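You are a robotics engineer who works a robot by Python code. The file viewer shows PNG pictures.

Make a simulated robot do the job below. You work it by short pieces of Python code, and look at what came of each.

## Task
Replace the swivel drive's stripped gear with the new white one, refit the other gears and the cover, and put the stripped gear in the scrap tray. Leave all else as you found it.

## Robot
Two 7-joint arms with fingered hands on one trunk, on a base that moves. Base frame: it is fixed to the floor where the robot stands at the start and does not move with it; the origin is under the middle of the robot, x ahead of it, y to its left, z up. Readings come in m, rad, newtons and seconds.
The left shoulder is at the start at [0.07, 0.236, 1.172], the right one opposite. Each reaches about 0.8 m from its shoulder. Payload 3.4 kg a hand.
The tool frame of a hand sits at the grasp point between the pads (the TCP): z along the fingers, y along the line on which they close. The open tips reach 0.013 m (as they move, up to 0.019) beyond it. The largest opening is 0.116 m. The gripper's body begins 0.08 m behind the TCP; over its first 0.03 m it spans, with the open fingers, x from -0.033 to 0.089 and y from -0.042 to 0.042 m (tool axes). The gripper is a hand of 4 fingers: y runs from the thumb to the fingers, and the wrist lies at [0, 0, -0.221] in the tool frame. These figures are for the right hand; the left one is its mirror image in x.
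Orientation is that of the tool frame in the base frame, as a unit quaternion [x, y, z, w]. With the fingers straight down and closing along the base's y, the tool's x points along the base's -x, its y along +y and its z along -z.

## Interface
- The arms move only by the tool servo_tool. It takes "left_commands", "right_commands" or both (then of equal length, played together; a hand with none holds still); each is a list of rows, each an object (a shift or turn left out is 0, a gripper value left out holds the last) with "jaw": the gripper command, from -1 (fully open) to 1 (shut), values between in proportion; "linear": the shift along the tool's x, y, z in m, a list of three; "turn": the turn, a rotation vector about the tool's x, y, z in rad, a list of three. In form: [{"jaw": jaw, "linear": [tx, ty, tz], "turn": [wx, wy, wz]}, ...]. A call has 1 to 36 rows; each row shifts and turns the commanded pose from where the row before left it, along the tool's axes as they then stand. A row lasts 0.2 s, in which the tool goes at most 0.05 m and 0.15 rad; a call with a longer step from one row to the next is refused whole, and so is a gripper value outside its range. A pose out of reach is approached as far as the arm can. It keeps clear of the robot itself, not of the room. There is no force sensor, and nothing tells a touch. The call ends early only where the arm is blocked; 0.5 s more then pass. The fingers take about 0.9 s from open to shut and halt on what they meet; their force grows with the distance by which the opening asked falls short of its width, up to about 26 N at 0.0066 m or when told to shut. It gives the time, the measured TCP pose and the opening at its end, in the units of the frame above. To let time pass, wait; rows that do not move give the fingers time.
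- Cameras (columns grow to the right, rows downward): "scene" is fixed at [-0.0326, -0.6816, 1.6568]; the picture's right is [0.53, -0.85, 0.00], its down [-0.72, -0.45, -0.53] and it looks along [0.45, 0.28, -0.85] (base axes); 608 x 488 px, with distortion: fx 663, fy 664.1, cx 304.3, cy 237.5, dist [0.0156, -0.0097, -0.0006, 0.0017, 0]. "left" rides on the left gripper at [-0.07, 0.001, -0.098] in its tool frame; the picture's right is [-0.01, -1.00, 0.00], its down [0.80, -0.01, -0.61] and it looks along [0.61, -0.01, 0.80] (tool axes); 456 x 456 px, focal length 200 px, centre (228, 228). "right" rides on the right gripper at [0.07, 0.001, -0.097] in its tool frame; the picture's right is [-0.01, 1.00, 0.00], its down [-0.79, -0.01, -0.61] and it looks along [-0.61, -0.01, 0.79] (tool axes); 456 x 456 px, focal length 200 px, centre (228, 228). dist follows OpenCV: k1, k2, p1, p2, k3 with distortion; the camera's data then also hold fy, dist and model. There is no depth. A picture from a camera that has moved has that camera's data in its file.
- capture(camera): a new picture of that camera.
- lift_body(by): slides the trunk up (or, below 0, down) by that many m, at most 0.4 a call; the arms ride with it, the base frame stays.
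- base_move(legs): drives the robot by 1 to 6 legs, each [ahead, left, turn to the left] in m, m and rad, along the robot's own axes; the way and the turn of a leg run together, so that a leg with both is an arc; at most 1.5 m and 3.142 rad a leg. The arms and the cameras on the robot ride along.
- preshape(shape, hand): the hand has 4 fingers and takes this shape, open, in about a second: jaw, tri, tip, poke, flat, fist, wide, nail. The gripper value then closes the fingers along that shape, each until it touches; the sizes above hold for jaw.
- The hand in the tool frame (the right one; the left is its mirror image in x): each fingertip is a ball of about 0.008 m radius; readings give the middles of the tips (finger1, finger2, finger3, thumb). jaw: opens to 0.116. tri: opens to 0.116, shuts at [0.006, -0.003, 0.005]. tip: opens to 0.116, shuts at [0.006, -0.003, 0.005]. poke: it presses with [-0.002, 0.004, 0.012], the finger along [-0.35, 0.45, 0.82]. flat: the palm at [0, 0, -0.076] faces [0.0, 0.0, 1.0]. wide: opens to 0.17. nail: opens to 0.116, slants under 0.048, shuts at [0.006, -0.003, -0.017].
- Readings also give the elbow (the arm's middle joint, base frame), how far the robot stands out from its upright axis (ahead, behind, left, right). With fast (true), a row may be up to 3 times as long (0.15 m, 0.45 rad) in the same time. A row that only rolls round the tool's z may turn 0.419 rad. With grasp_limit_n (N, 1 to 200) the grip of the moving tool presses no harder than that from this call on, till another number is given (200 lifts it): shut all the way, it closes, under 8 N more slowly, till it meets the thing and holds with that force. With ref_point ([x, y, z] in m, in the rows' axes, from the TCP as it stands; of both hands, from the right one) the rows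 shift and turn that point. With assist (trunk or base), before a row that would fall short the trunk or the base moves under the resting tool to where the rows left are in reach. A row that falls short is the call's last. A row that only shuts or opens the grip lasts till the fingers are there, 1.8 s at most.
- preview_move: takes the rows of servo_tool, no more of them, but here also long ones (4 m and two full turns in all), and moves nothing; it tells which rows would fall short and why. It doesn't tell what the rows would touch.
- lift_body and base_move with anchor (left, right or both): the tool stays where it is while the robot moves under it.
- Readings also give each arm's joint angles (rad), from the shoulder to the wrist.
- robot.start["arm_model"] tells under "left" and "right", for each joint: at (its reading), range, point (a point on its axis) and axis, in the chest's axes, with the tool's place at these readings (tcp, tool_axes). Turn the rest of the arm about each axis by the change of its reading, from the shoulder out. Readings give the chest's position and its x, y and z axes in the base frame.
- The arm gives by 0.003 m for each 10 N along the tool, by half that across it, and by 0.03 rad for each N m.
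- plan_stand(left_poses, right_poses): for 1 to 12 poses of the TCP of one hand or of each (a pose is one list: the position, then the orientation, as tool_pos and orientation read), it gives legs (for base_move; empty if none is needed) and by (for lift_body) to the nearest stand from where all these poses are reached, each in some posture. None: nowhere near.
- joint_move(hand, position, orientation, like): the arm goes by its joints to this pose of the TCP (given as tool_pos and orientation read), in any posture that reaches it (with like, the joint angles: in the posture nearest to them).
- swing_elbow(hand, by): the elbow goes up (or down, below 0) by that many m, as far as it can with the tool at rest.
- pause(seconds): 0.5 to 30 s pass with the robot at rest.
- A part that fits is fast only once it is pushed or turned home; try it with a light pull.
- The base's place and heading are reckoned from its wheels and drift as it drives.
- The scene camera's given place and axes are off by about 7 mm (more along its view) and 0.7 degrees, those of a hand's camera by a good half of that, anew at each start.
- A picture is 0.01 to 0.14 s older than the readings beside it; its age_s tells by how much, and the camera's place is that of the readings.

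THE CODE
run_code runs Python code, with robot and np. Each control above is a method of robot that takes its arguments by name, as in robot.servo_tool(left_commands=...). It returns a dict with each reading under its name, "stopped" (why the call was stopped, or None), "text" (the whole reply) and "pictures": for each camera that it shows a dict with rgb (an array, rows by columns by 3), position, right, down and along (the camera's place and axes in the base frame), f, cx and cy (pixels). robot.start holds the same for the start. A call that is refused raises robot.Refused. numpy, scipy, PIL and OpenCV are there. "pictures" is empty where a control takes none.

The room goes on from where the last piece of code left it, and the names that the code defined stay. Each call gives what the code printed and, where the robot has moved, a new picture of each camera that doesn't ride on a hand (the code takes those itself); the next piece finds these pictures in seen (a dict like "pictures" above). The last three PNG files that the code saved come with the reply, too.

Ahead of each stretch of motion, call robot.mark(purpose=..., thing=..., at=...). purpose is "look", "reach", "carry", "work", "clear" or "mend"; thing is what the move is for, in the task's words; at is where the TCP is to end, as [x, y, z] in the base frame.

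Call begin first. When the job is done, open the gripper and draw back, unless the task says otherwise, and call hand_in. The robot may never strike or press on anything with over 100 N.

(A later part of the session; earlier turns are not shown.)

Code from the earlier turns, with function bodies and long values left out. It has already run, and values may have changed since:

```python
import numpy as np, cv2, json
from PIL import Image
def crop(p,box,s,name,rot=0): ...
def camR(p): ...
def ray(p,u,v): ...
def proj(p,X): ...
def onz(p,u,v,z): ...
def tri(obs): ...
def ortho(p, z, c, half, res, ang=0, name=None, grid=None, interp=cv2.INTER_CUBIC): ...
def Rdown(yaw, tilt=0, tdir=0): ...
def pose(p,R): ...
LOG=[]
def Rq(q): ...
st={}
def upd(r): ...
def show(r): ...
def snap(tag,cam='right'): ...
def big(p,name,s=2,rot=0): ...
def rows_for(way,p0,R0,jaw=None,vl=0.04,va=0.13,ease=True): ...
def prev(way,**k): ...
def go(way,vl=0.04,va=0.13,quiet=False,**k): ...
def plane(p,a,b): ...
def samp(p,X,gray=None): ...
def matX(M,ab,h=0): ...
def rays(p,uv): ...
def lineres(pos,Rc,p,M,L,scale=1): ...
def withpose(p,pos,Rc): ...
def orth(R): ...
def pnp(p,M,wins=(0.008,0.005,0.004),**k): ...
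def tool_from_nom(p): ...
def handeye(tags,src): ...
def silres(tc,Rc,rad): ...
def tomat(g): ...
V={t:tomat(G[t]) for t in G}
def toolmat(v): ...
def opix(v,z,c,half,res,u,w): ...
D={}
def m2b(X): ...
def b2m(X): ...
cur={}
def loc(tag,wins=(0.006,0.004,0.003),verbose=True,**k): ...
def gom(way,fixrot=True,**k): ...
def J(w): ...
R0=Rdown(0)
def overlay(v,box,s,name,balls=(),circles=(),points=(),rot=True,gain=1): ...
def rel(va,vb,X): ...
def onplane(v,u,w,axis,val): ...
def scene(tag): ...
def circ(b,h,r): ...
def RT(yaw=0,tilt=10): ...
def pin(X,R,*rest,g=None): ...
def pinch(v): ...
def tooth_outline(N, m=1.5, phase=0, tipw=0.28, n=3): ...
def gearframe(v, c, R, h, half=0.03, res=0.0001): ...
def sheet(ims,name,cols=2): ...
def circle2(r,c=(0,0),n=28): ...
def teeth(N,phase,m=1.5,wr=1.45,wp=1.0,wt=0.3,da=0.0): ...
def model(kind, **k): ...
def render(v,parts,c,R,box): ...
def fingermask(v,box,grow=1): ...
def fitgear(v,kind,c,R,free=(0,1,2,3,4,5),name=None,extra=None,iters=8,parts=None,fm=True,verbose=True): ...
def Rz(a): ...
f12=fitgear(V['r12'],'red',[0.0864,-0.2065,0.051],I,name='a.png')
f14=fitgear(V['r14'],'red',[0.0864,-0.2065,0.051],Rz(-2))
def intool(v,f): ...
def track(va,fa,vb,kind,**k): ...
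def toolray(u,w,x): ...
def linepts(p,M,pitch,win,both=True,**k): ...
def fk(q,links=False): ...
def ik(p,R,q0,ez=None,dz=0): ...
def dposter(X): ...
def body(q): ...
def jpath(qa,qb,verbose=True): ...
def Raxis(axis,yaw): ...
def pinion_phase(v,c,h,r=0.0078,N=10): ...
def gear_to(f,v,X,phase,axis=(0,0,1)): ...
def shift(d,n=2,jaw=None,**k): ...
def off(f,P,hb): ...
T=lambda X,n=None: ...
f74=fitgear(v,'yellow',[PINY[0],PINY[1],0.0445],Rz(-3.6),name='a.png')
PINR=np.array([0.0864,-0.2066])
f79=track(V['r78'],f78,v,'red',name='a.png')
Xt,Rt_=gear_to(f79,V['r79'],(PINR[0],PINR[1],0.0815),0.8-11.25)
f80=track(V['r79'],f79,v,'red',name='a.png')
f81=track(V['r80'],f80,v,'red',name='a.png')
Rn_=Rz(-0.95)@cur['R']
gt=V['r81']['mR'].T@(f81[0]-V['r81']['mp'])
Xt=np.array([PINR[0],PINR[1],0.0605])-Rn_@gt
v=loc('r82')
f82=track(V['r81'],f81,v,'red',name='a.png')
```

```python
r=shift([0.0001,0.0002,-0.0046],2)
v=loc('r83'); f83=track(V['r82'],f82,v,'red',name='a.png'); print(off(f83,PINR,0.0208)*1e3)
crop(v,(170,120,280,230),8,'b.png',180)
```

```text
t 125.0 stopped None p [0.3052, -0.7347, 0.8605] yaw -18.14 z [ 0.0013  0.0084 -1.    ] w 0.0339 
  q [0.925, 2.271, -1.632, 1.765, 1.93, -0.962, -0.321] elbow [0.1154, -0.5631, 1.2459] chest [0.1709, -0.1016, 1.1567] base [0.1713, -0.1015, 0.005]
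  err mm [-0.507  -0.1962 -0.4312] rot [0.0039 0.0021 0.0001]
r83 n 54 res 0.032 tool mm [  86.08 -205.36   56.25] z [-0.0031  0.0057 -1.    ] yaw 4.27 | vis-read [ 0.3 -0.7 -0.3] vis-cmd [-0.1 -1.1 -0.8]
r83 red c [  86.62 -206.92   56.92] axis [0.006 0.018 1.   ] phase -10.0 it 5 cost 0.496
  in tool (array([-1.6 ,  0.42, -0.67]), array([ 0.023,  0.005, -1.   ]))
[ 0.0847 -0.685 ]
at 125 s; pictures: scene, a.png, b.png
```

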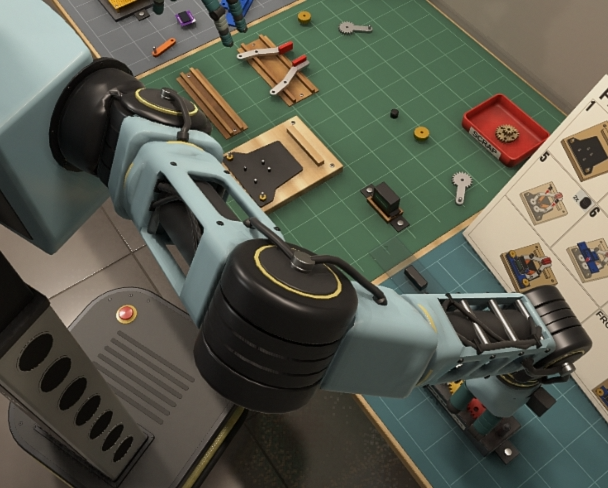

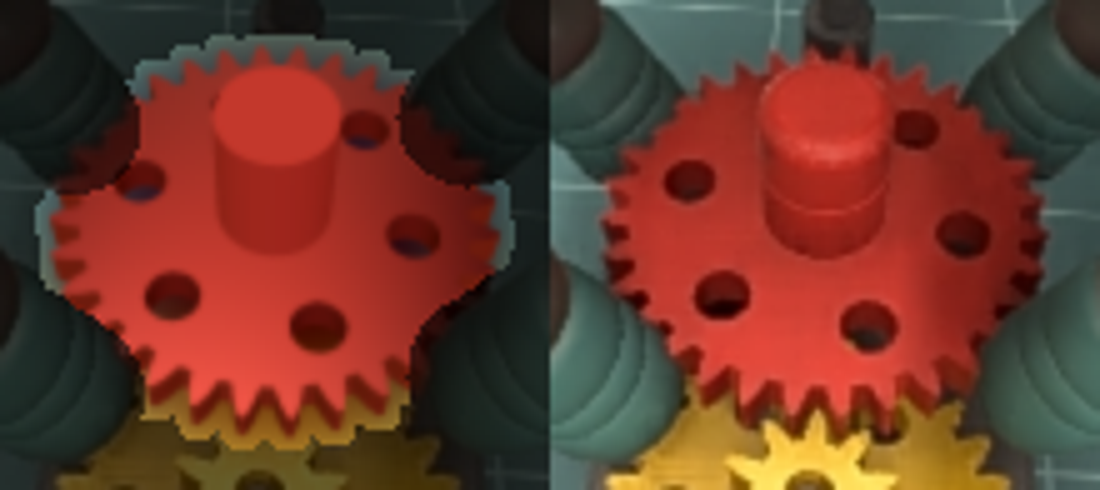

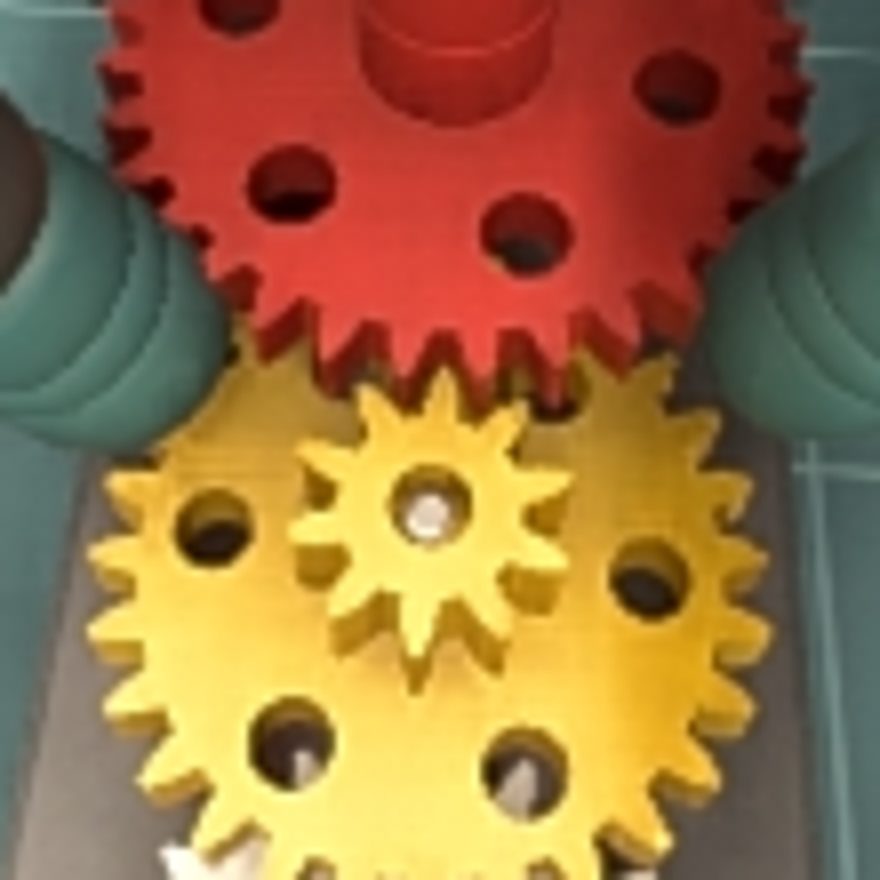

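```python
robot.mark(purpose='clear',thing='red gear',at=st['p'].tolist())
r=shift([0,0,0],3,J(0.058))
v=loc('r84'); f84=fitgear(v,'red',[PINR[0],PINR[1],0.0512],Rz(-10.2),name='a.png')
big(v,'b.png',2,180)
print('start fits',f12[0]*1e3,f14[0]*1e3)
```

```text
t 126.5 stopped None p [0.3055, -0.7347, 0.8603] yaw -18.14 z [ 0.0013  0.0084 -1.    ] w 0.0583 
  q [0.925, 2.271, -1.634, 1.765, 1.93, -0.96, -0.319] elbow [0.1154, -0.5631, 1.2459] chest [0.1712, -0.1016, 1.1567] base [0.1714, -0.1015, 0.005]
  err mm [-0.207  -0.1962 -0.6312] rot [0.0039 0.0021 0.0001]
r84 n 61 res 0.050 tool mm [  86.46 -205.19   55.87] z [-0.0031  0.0052 -1.    ] yaw 4.29 | vis-read [ 0.4 -0.7 -0.5] vis-cmd [ 0.2 -0.9 -1.2]
r84 red c [  86.18 -207.02   50.48] axis [-0.002  0.012  1.   ] phase -7.3 it 7 cost 0.561
start fits [  86.4439 -206.8828   50.4797] [  86.4072 -206.8935   51.4294]
at 127 s; pictures: scene, a.png, b.png
```

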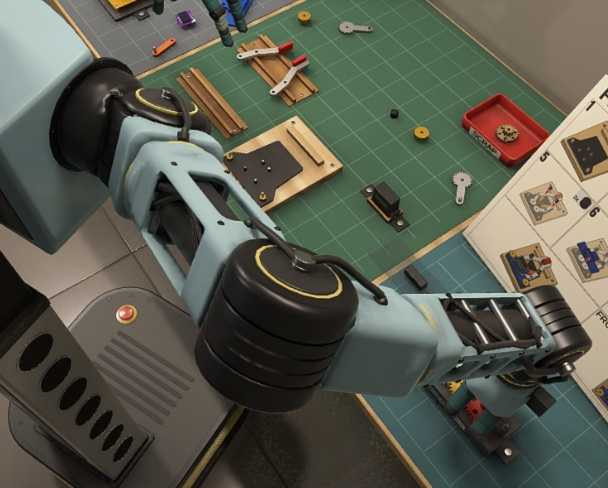

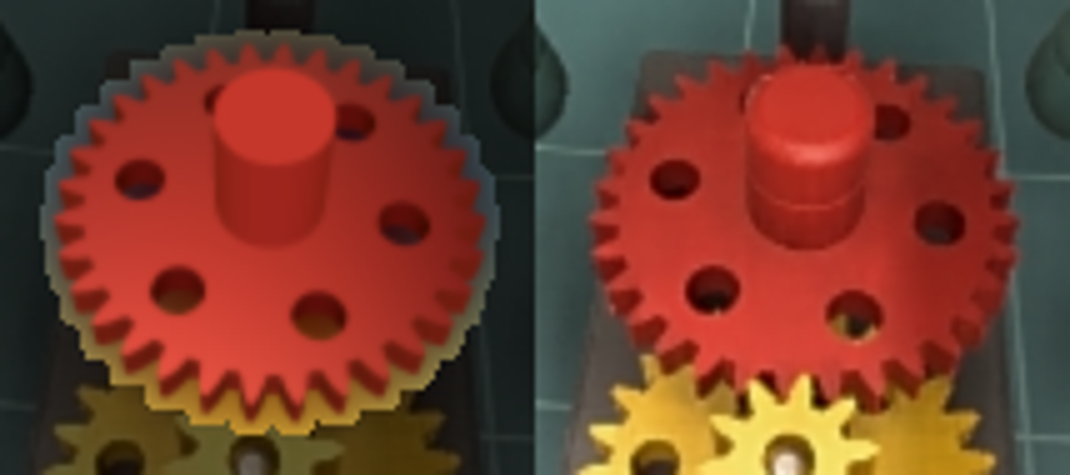

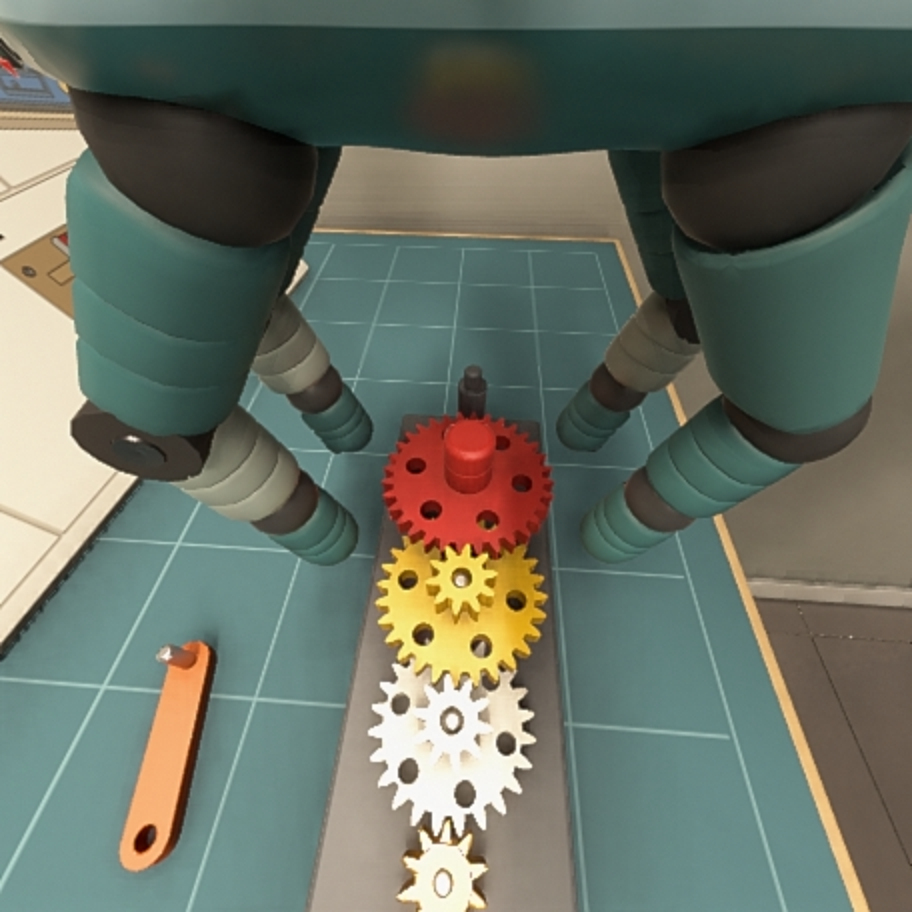

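```python
print([ (k,(V[k]['mp']*1e3).round(1)) for k in V if 'mp' in V[k] and k in ('r5','r6','r7','r8','r9','r10','r11','r12','r53','r54','r55','r56','r57')])
ims=[Image.fromarray(V[k]['rgb']).rotate(180).resize((684,684),Image.BICUBIC) for k in ('r7','r8','r9','r10')]
out=Image.new('RGB',(1368,1368))
for i,im in enumerate(ims): out.paste(im,((i%2)*684,(i//2)*684))
out.save('a.png')
s_=scene('s20'); crop(s_,(350,210,510,400),5,'b.png')
print(V['r7']['tips']*1e3, V['r8']['tips']*1e3)
```

```text
[('r5', array([  87.3, -166. ,   93.6])), ('r6', array([  87.3, -167.1,   74.1])), ('r7', array([  86.5, -167.1,   73.1])), ('r8', array([  86.1, -168.7,  102.4])), ('r9', array([149. , -10.3,  26.1])), ('r10', array([149.6,  -7.4,  17.2])), ('r11', array([132.8, -48.2,  97.1])), ('r12', array([  87.6, -224.2,   84.2])), ('r53', array([197.2,  36. ,  41.2])), ('r54', array([195.3,  33.5,  19.9])), ('r55', array([195.1,  34.4,  18. ])), ('r56', array([194.9,  34.4,  18.6])), ('r57', array([195.7,  33.9,  27.2]))]
[[ 19.6  12.4   4.1]
 [-19.   12.8   4.1]
 [-18.7 -12.4   4.1]
 [ 18.4 -13.    4.6]] [[ 19.6  12.4   4.1]
 [-19.   12.8   4.1]
 [-18.7 -12.4   4.1]
 [ 19.1 -12.    3.5]]
at 127 s; pictures: a.png, b.png
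```

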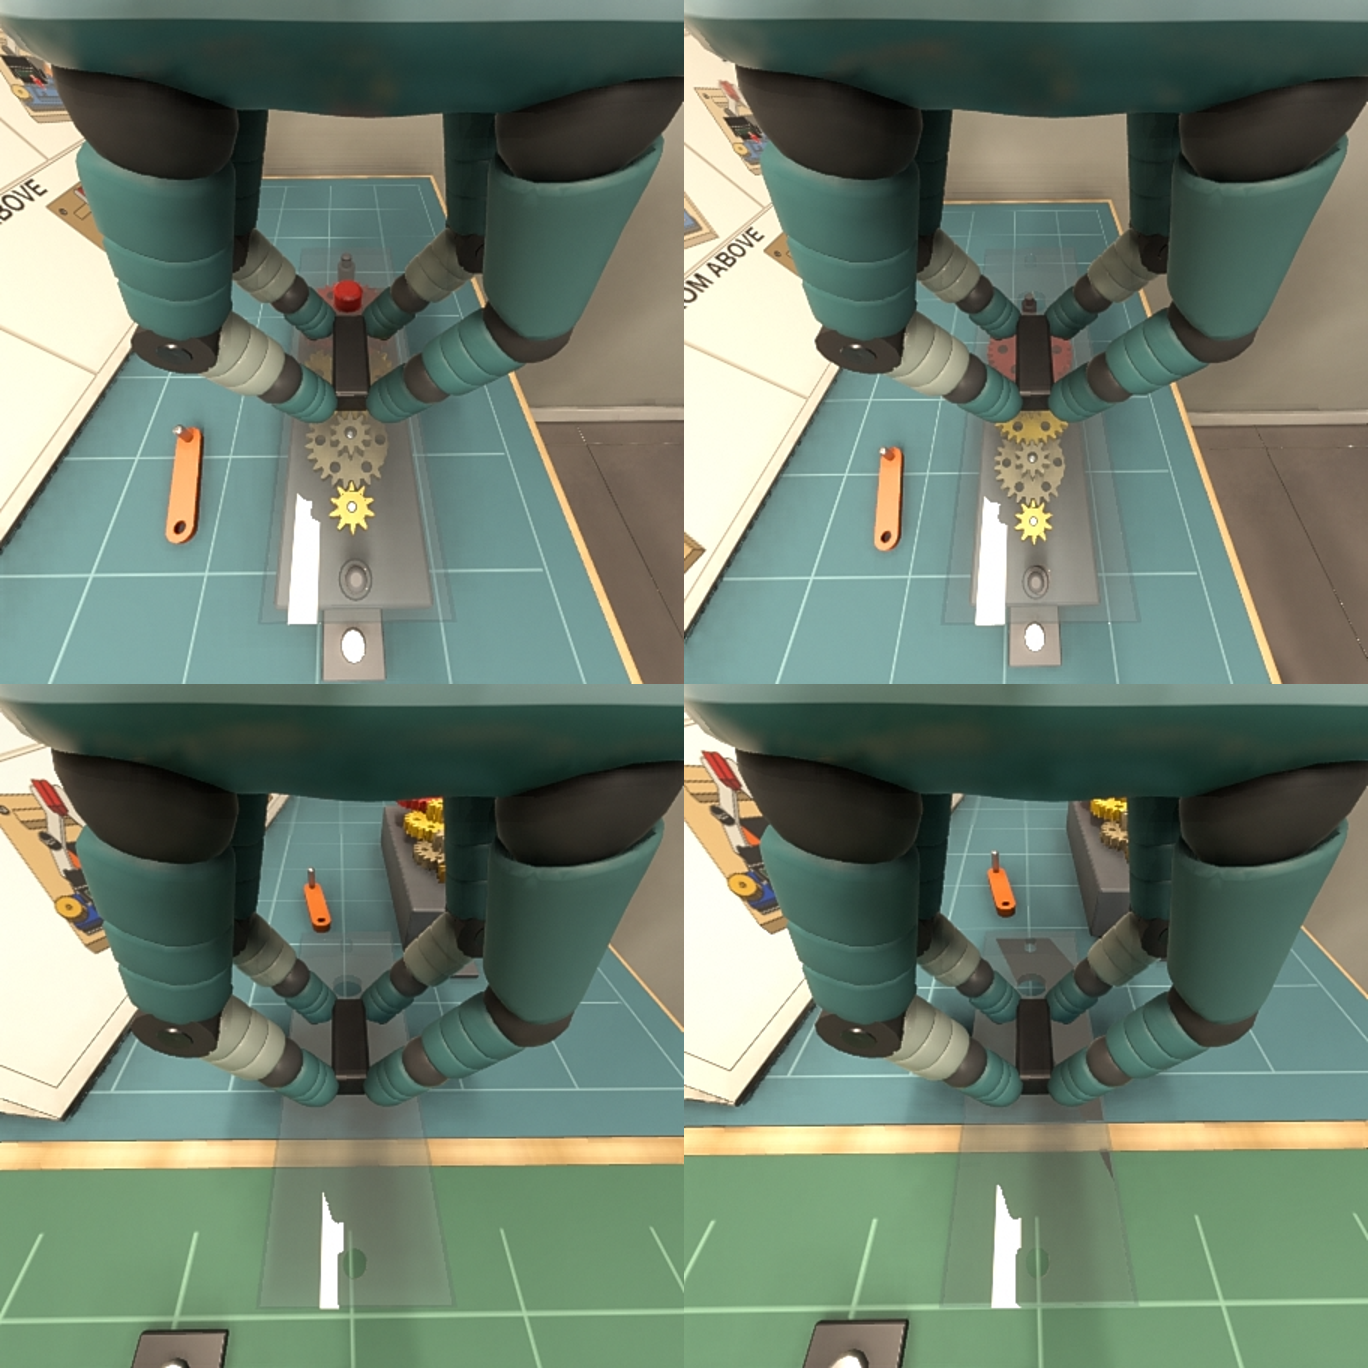

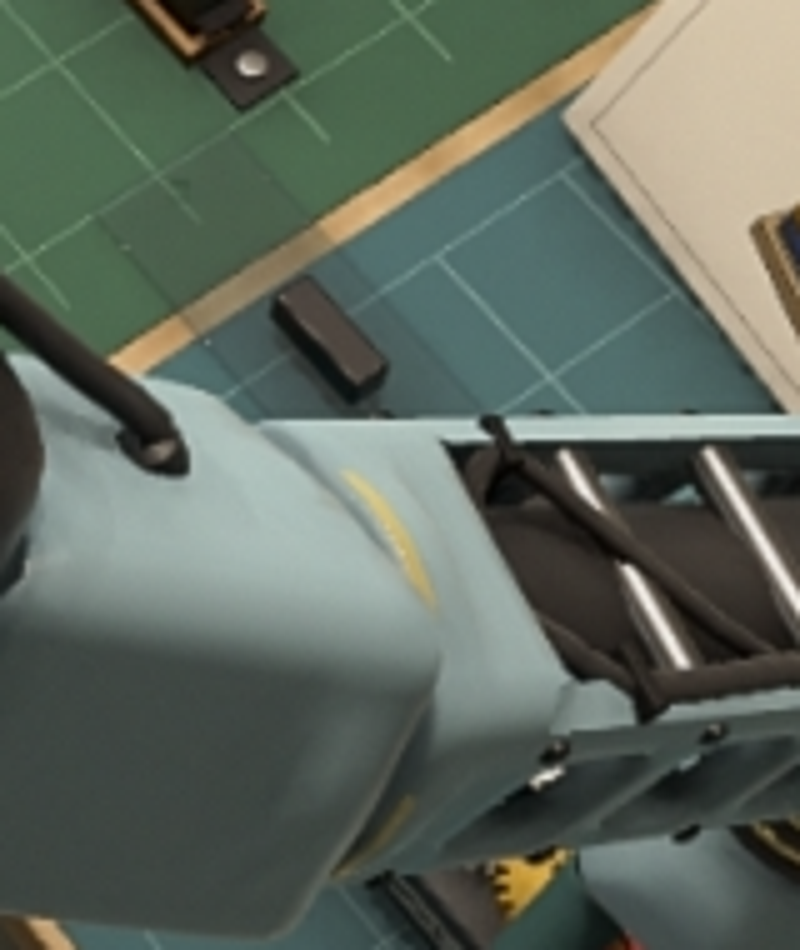

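```python
robot.mark(purpose='reach',thing='cover',at=m2b(np.array([0.1496,-0.0074,0.0172])).tolist())
way=[((0.0865,-0.204,0.080),None,None,1),((0.092,-0.180,0.098),Rz(3)@R0,None,1),((0.105,-0.137,0.100),Rz(1.5)@R0,J(0.028),1),((0.120,-0.093,0.094),R0,None,1),((0.135,-0.052,0.080),None,None,1),((0.146,-0.018,0.060),None,None,1),((0.1496,-0.0074,0.045),None,None,1),((0.1496,-0.0074,0.034),None,None,1)]
r=gom(way)
v=loc('r85'); big(v,'b.png',2,180)
# the handle as it lay when I let go of it
Hs=np.array([D[k] for k in ('hLF','hLN','hRN','hRF')]); H10=np.array([rel(V['r7'],V['r10'],x) for x in Hs]); print(H10*1e3)
u=proj(v,H10); box=tuple(int(x) for x in np.r_[u.min(0)-25,u.max(0)+25])
overlay(v,box,8,'a.png',points=[x[None] for x in H10],gain=1.6)
```

```text
t 129.5 stopped None p [0.4407, -0.5749, 0.8389] yaw -22.27 z [ 0.  0. -1.] w 0.0283 
  q [0.66, 2.018, -1.232, 2.159, 1.597, -0.949, 0.586] elbow [0.1891, -0.5948, 1.2385] chest [0.1716, -0.1013, 1.1567] base [0.1713, -0.1015, 0.005]
  err mm [ 0.6902  1.2634 -0.1659] rot [0.0015 0.0043 0.0029]
r85 n 45 res 0.074 tool mm [149.64  -5.93  35.74] z [ 0.0028  0.0003 -1.    ] yaw 0.20 | vis-read [ 0.1 -0.9  0.7] vis-cmd [0.3 0.5 0.6]
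[[155.6637  10.994   17.8608]
 [142.8661  10.6487  17.369 ]
 [142.9827 -25.7253  17.2792]
 [155.8344 -25.5464  17.2554]]
at 130 s; pictures: scene, b.png, a.png
```

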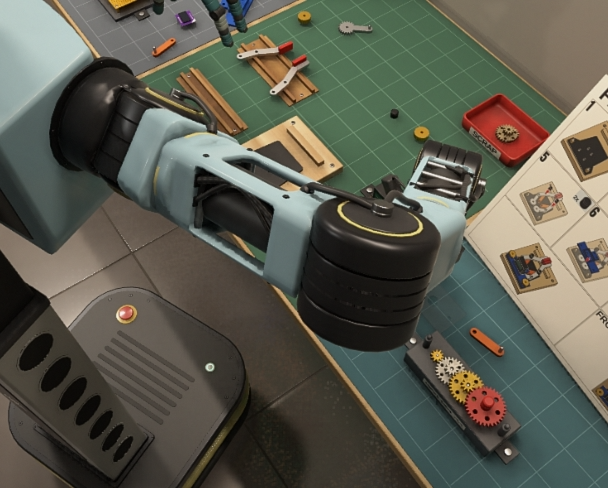

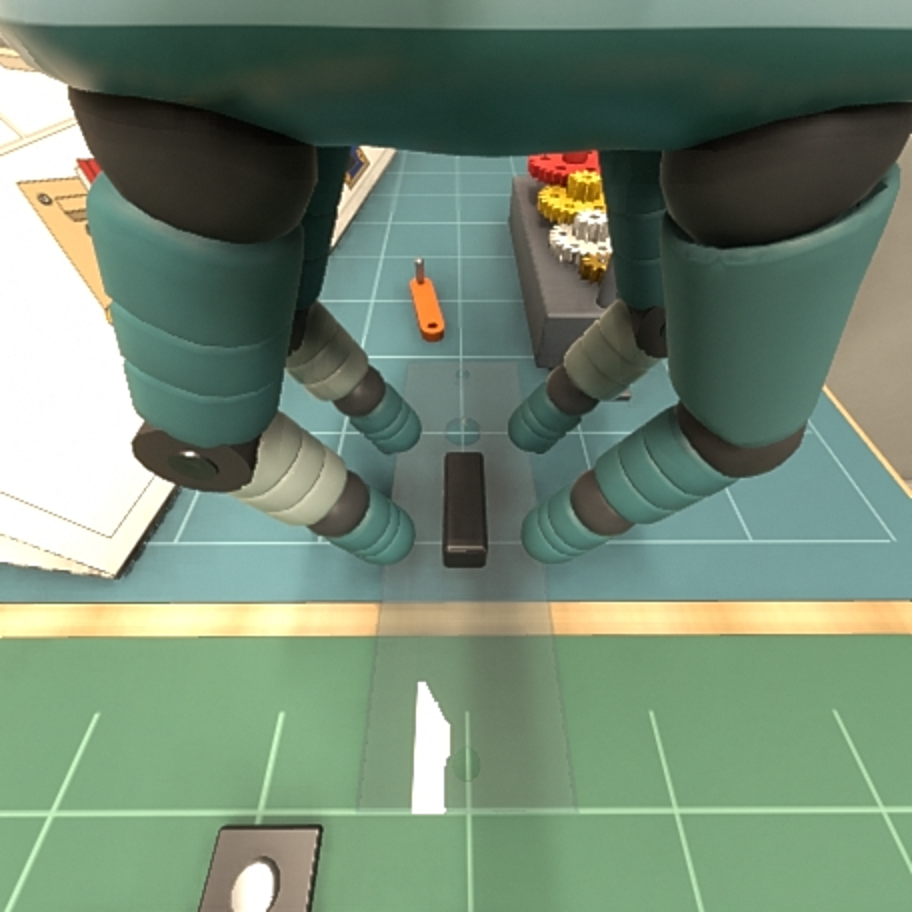

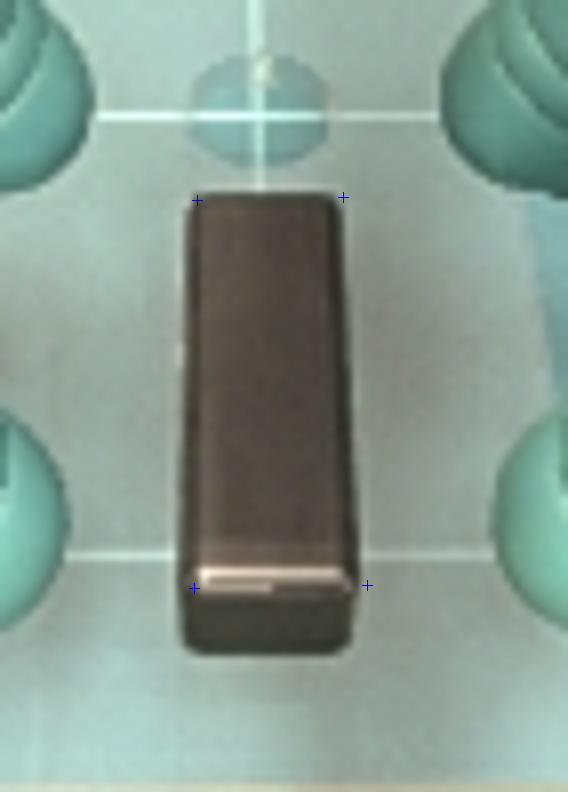

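```python
v=V['r85']
im1=ortho(v,0.003,(0.150,-0.010),(0.035,0.095),0.00015,grid=0.005)  # up=+a
print(im1.size)
im=ortho(v,0.003,(0.150,-0.010),(0.095,0.035),0.00013,grid=0.005)
from PIL import ImageEnhance
ImageEnhance.Contrast(im).enhance(1.8).save('a.png')
im=ortho(v,0.017,(0.150,-0.0075),(0.03,0.015),0.00006,grid=0.005)
ImageEnhance.Brightness(im).enhance(1.5).save('b.png')
```

```text
(466, 1266)
at 130 s; pictures: a.png, b.png
```

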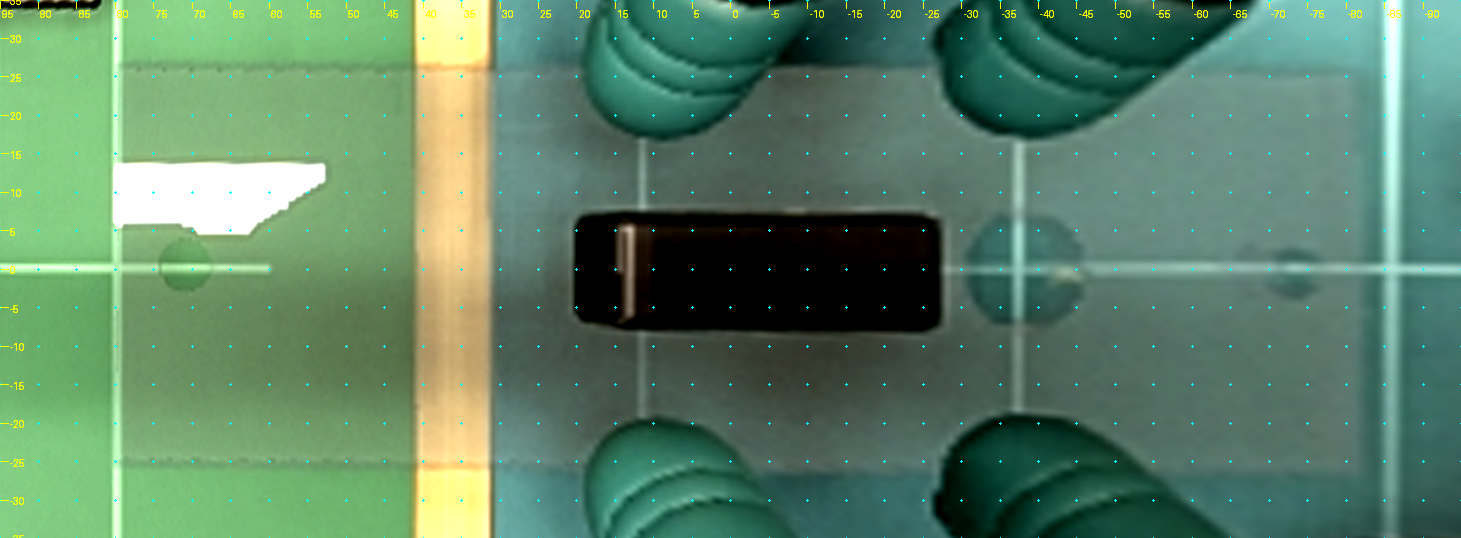

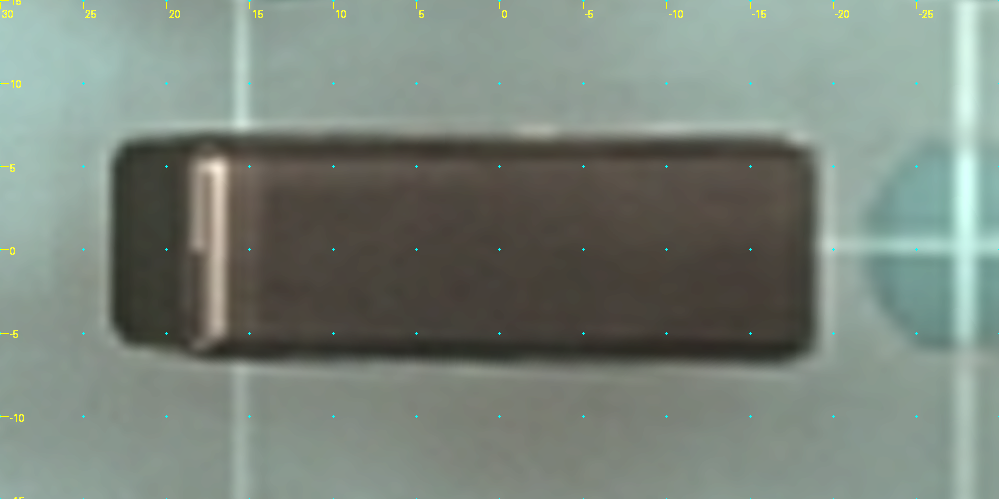

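```python
r=gom([((0.15005,-0.0076,0.0175),Rz(-0.4)@R0,None,3)])
v=loc('r86')
im=ortho(v,0.017,(0.150,-0.0075),(0.04,0.025),0.00008,grid=0.005)
ImageEnhance.Brightness(im).enhance(1.5).save('b.png')
```

```text
t 130.5 stopped None p [0.44, -0.5777, 0.8211] yaw -22.75 z [ 0.0033  0.0022 -1.    ] w 0.0283 
  q [0.637, 1.981, -1.262, 2.128, 1.564, -0.908, 0.604] elbow [0.197, -0.5973, 1.229] chest [0.173, -0.1007, 1.1556] base [0.1713, -0.1015, 0.005]
  err mm [0.2551 0.1636 0.2743] rot [ 0.0029 -0.0018  0.0051]
r86 n 33 res 0.057 tool mm [149.65  -8.37  17.42] z [-0.     -0.0019 -1.    ] yaw -0.31 | vis-read [-0.3 -0.5  0.2] vis-cmd [-0.1 -0.2  0.5]
at 131 s; pictures: scene, b.png
```

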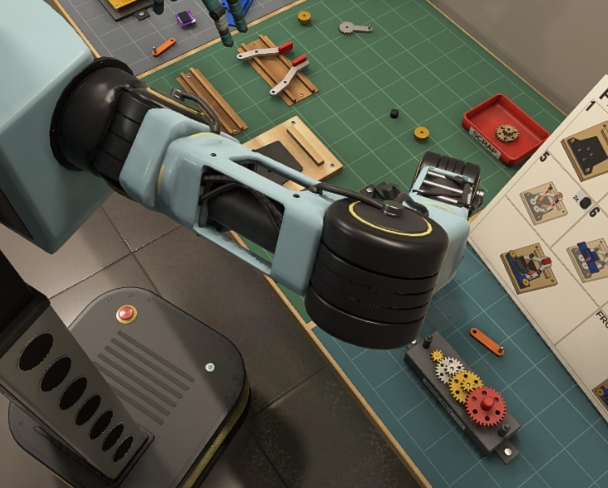

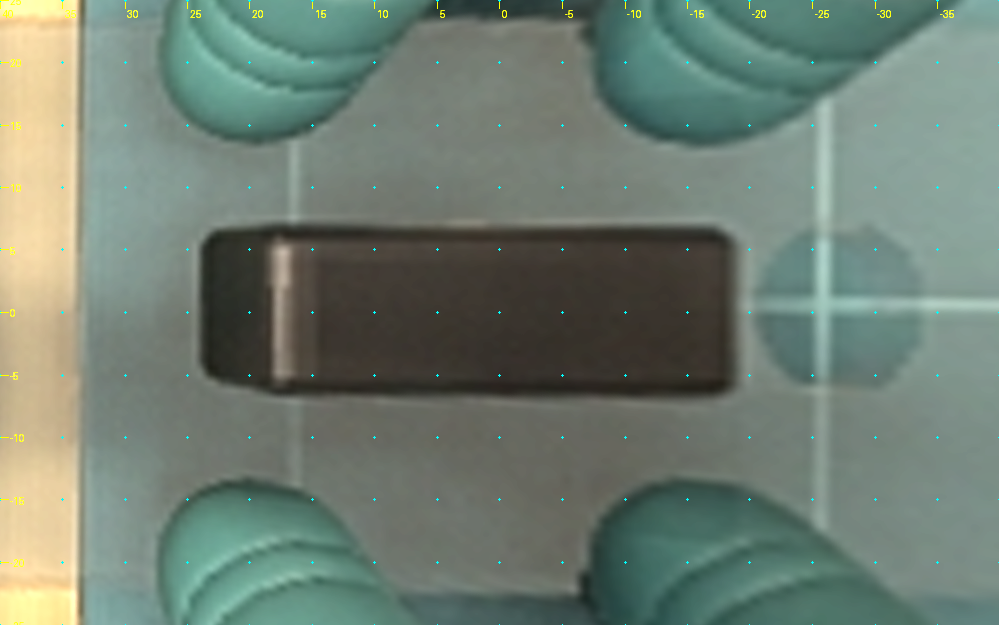

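```python
X_=np.array([0.1499,-0.0079,0.0172])
r=gom([(X_,None,None,1),(X_,None,1.0,1),(X_,None,None,2)],grasp_limit_n=12)
v=loc('r87'); print(v['tips']*1e3)
def toolview(v,z,half=(0.095,0.035),res=0.00013,c=(0,0)):
    # ortho picture in the tool's own frame (as if the tool stood at the origin with yaw 0), plane z below the TCP
    q=dict(v); Rr_=R0@v['mR'].T
    q['position']=Rr_@(v['position']-v['mp'])
    for k in ('right','down','along'): q[k]=Rr_@v[k]
    return ortho(q,z,c,half,res,grid=0.005)
ims=[ImageEnhance.Contrast(toolview(V[k],-0.0128)).enhance(1.6) for k in ('r7','r9','r87')]
out=Image.new('RGB',(ims[0].width,ims[0].height*3))
for i,im in enumerate(ims): out.paste(im,(0,i*im.height))
out.save('a.png')
```

```text
t 131.9 stopped None p [0.4409, -0.5774, 0.8218] yaw -22.59 z [ 0.0028 -0.0006 -1.    ] w 0.0109 
  q [0.637, 1.979, -1.258, 2.129, 1.56, -0.909, 0.609] elbow [0.197, -0.5973, 1.229] chest [0.173, -0.1002, 1.1556] base [0.1714, -0.1015, 0.005]
  err mm [0.7406 0.1235 1.1922] rot [ 0.0001 -0.0012  0.0079]
r87 n 35 res 0.057 tool mm [150.3   -7.6   17.59] z [ 0.0023 -0.0024 -1.    ] yaw -0.28 | vis-read [-0.4 -0.3 -0.3] vis-cmd [0.3 0.1 0.9]
[[ 18.8  14.5   4.9]
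 [-18.8  12.7   4.6]
 [-18.9 -14.6   5.4]
 [ 17.8 -14.6   4.8]]
at 132 s; pictures: scene, a.png
```

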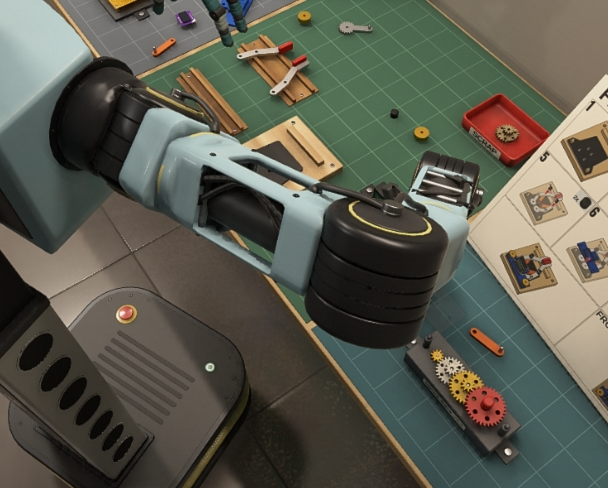

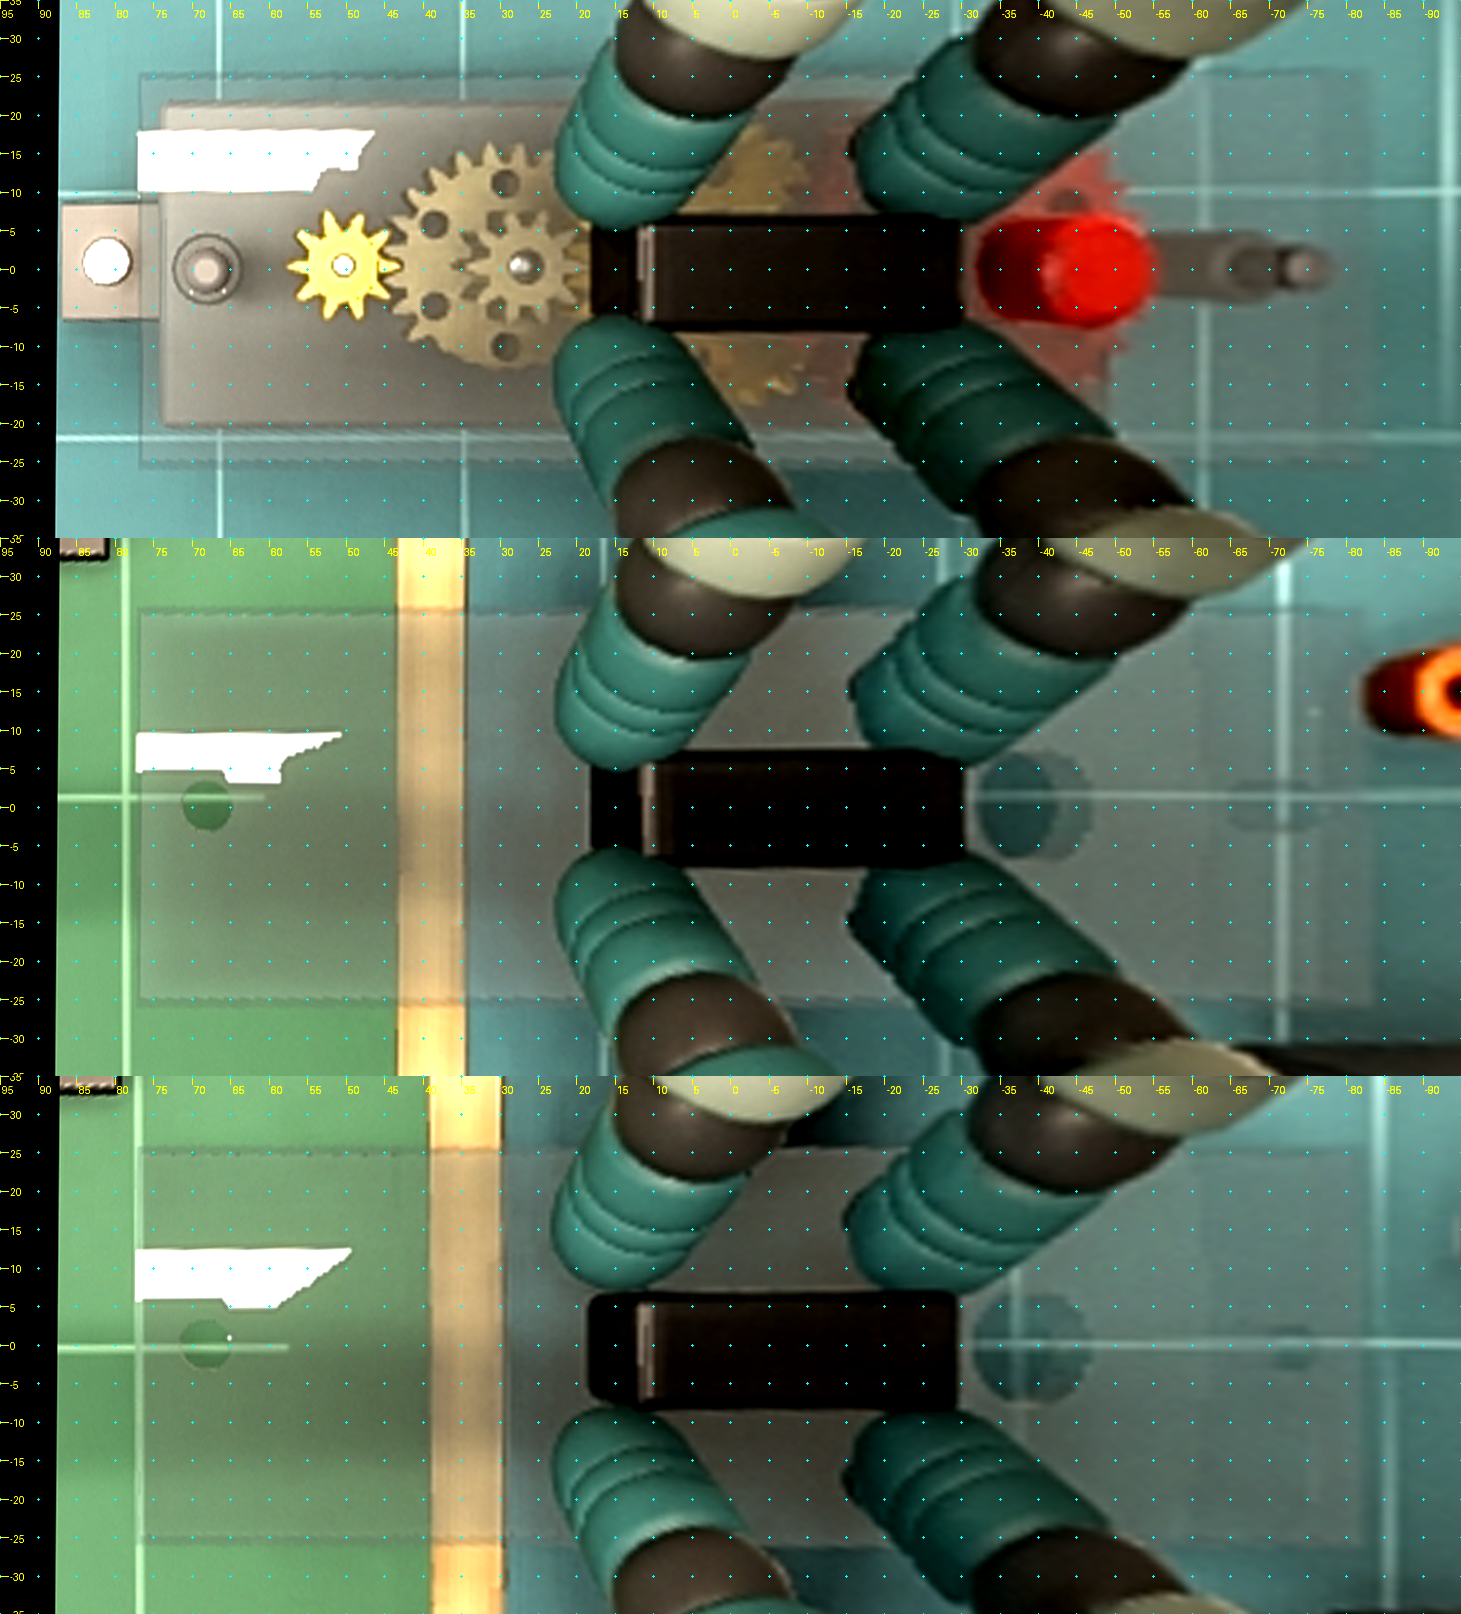

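```python
c_=robot.capture(camera='right'); print({k:c_[k] for k in c_ if k not in ('pictures',)})
v=loc('r88')
ims=[ImageEnhance.Contrast(toolview(V[k],-0.005,(0.04,0.025),0.00008)).enhance(1.3) for k in ('r9','r88')]
out=Image.new('RGB',(ims[0].width,ims[0].height*2))
for i,im in enumerate(ims): out.paste(im,(0,i*im.height))
out.save('a.png')
```

```text
{'stopped': None, 'text': 'taken', 'taken': ''}
r88 n 35 res 0.050 tool mm [150.29  -7.6   17.6 ] z [ 0.0023 -0.0023 -1.    ] yaw -0.28 | vis-read [-0.4 -0.3 -0.3] vis-cmd [0.3 0.1 0.9]
at 132 s; pictures: a.png
```

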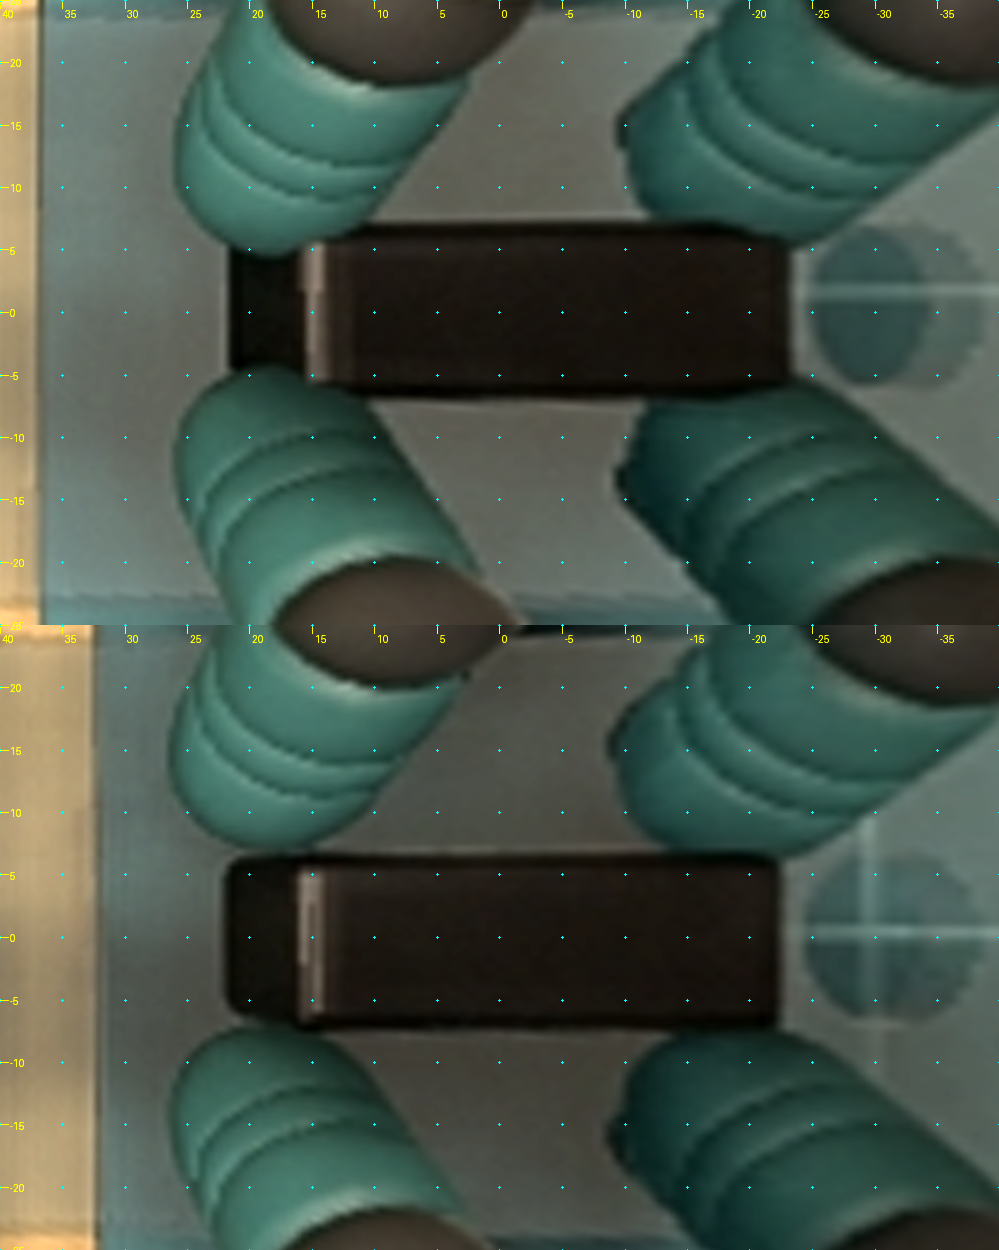

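```python
for i,(r_,p_,R_) in enumerate(LOG[:12]):
    print(i,round(r_.get('time',0),1) if 'time' in r_ else '',[ (k,r_[k]) for k in r_ if 'right' in k and ('open' in k or 'width' in k or 'grip' in k)],(b2m(p_)*1e3).round(1),np.array(r_['right_fingertips'])[:,1:].ravel()*1e3)
print(LOG[-1][0]['text'])
```

```text
0  [('right_grip_width', 0.1157)] [102.3 -62.7 206.1] [ 65.9   4.1  65.5   5.9 -66.1   5.  -66.7   4.4]
1  [('right_grip_width', 0.1157)] [  84.2 -162.3  131.1] [ 65.9   4.1  65.5   5.9 -66.1   5.  -66.7   4.4]
2  [('right_grip_width', 0.039)] [  86.8 -168.1   94. ] [ 29.8   4.5  29.8   5.  -30.4   4.9 -27.    4.9]
3  [('right_grip_width', 0.0297)] [  85.9 -169.2   74. ] [ 23.6   4.4  24.6   5.3 -24.7   4.5 -21.2   6.1]
4  [('right_grip_width', 0.0112)] [  84.8 -169.2   72.7] [ 12.4   4.1  12.8   4.1 -12.4   4.1 -13.    4.6]
5  [('right_grip_width', 0.0119)] [  84.9 -169.2  102.7] [ 12.4   4.1  12.8   4.1 -12.4   4.1 -12.    3.5]
6  [('right_grip_width', 0.0119)] [148.8  -8.5  24.2] [ 12.4   4.1  12.8   4.1 -12.4   4.1 -12.    3.5]
7  [('right_grip_width', 0.0119)] [148.8  -7.7  15. ] [ 12.4   4.1  11.9   3.8 -12.4   4.1 -12.    3.5]
8  [('right_grip_width', 0.0414)] [134.2 -50.3  92.8] [ 28.6   3.9  28.    3.9 -28.    4.  -27.6   4.1]
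9  [('right_grip_width', 0.0268)] [  87.8 -226.5   82.9] [ 22.    4.7  21.7   5.3 -22.7   5.3 -22.3   4.8]
10  [('right_grip_width', 0.0234)] [  86.6 -226.6   69. ] [ 17.6   3.6  18.9   4.  -19.2   3.5 -19.1   3.5]
11  [('right_grip_width', 0.0126)] [  86.6 -226.6   69. ] [ 12.3   4.2   6.5   1.3  -6.3   1.  -12.    4.6]
t: 131.9
left_tool_pos: [0.5811, -0.1043, 0.9725]
left_orientation: [0.001, 1.0, 0.001, -0.001]
left_grip_width: 0.1157
left_shape: jaw
left_fingertips: [[-0.0187, 0.0664, 0.0051], [0.0191, 0.0655, 0.0049], [0.0184, -0.066, 0.0048], [-0.0187, -0.066, 0.0051]]
left_joint angles: [1.391, 0.269, -1.274, 1.737, -1.705, 1.841, -0.147]
left_elbow: [0.5073, 0.1838, 1.1167]
right_tool_pos: [0.4409, -0.5774, 0.8218]
right_orientation: [0.832, 0.555, 0.001, 0.001]
right_grip_width: 0.0109
right_shape: jaw
right_fingertips: [[0.0188, 0.0145, 0.0049], [-0.0188, 0.0127, 0.0046], [-0.0189, -0.0146, 0.0054], [0.0178, -0.0146, 0.0048]]
right_joint angles: [0.637, 1.979, -1.258, 2.129, 1.56, -0.909, 0.609]
right_elbow: [0.197, -0.5973, 1.229]
right joints allow a turn about the tool's z of: [2.269, -3.491]
trunk travel left (down, up): [-0.662, 0.278]
robot x, y, heading: [0.1714, -0.1015, 0.005]
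stands out: [0.507, 0.263, 0.342, 0.558]
chest position: [0.173, -0.1002, 1.1556]
chest axes: [[1.0, -0.0018, -0.002], [0.0018, 1.0, 0.0013], [0.002, -0.0013, 1.0]]
at 132 s; pictures: none, as the robot has not moved
```

```python
robot.mark(purpose='carry',thing='cover',at=m2b(np.array([0.0865,-0.1671,0.0731])).tolist())
r=gom([(cur['p']+[0,0,0.001],None,1.0,1),(cur['p']+[0,0,0.003],None,None,1),(cur['p']+[0,0,0.012],None,None,1)])
v=loc('r89'); print(v['tips']*1e3)
ims=[ImageEnhance.Contrast(toolview(V[k],-0.0128)).enhance(1.6) for k in ('r9','r89')]
out=Image.new('RGB',(ims[0].width,ims[0].height*2))
for i,im in enumerate(ims): out.paste(im,(0,i*im.height))
out.save('a.png')
```

```text
t 133.1 stopped None p [0.4388, -0.5764, 0.8309] yaw -22.75 z [ 0.0033  0.0022 -1.    ] w 0.0108 
  q [0.648, 2.005, -1.244, 2.147, 1.587, -0.929, 0.595] elbow [0.1933, -0.5955, 1.233] chest [0.1728, -0.1006, 1.1556] base [0.1713, -0.1015, 0.005]
  err mm [-1.3594  1.1235 -1.7078] rot [ 0.0029 -0.0018  0.0051]
r89 n 42 res 0.054 tool mm [148.86  -7.57  28.03] z [ 0.0011 -0.0012 -1.    ] yaw -0.30 | vis-read [ 0.5 -0.4  1. ] vis-cmd [-1.2  0.1 -0.7]
[[ 18.7  12.4   3.7]
 [-18.6  12.6   3.8]
 [-18.9 -12.2   3.8]
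 [ 19.  -11.5   4. ]]
at 133 s; pictures: scene, a.png
```

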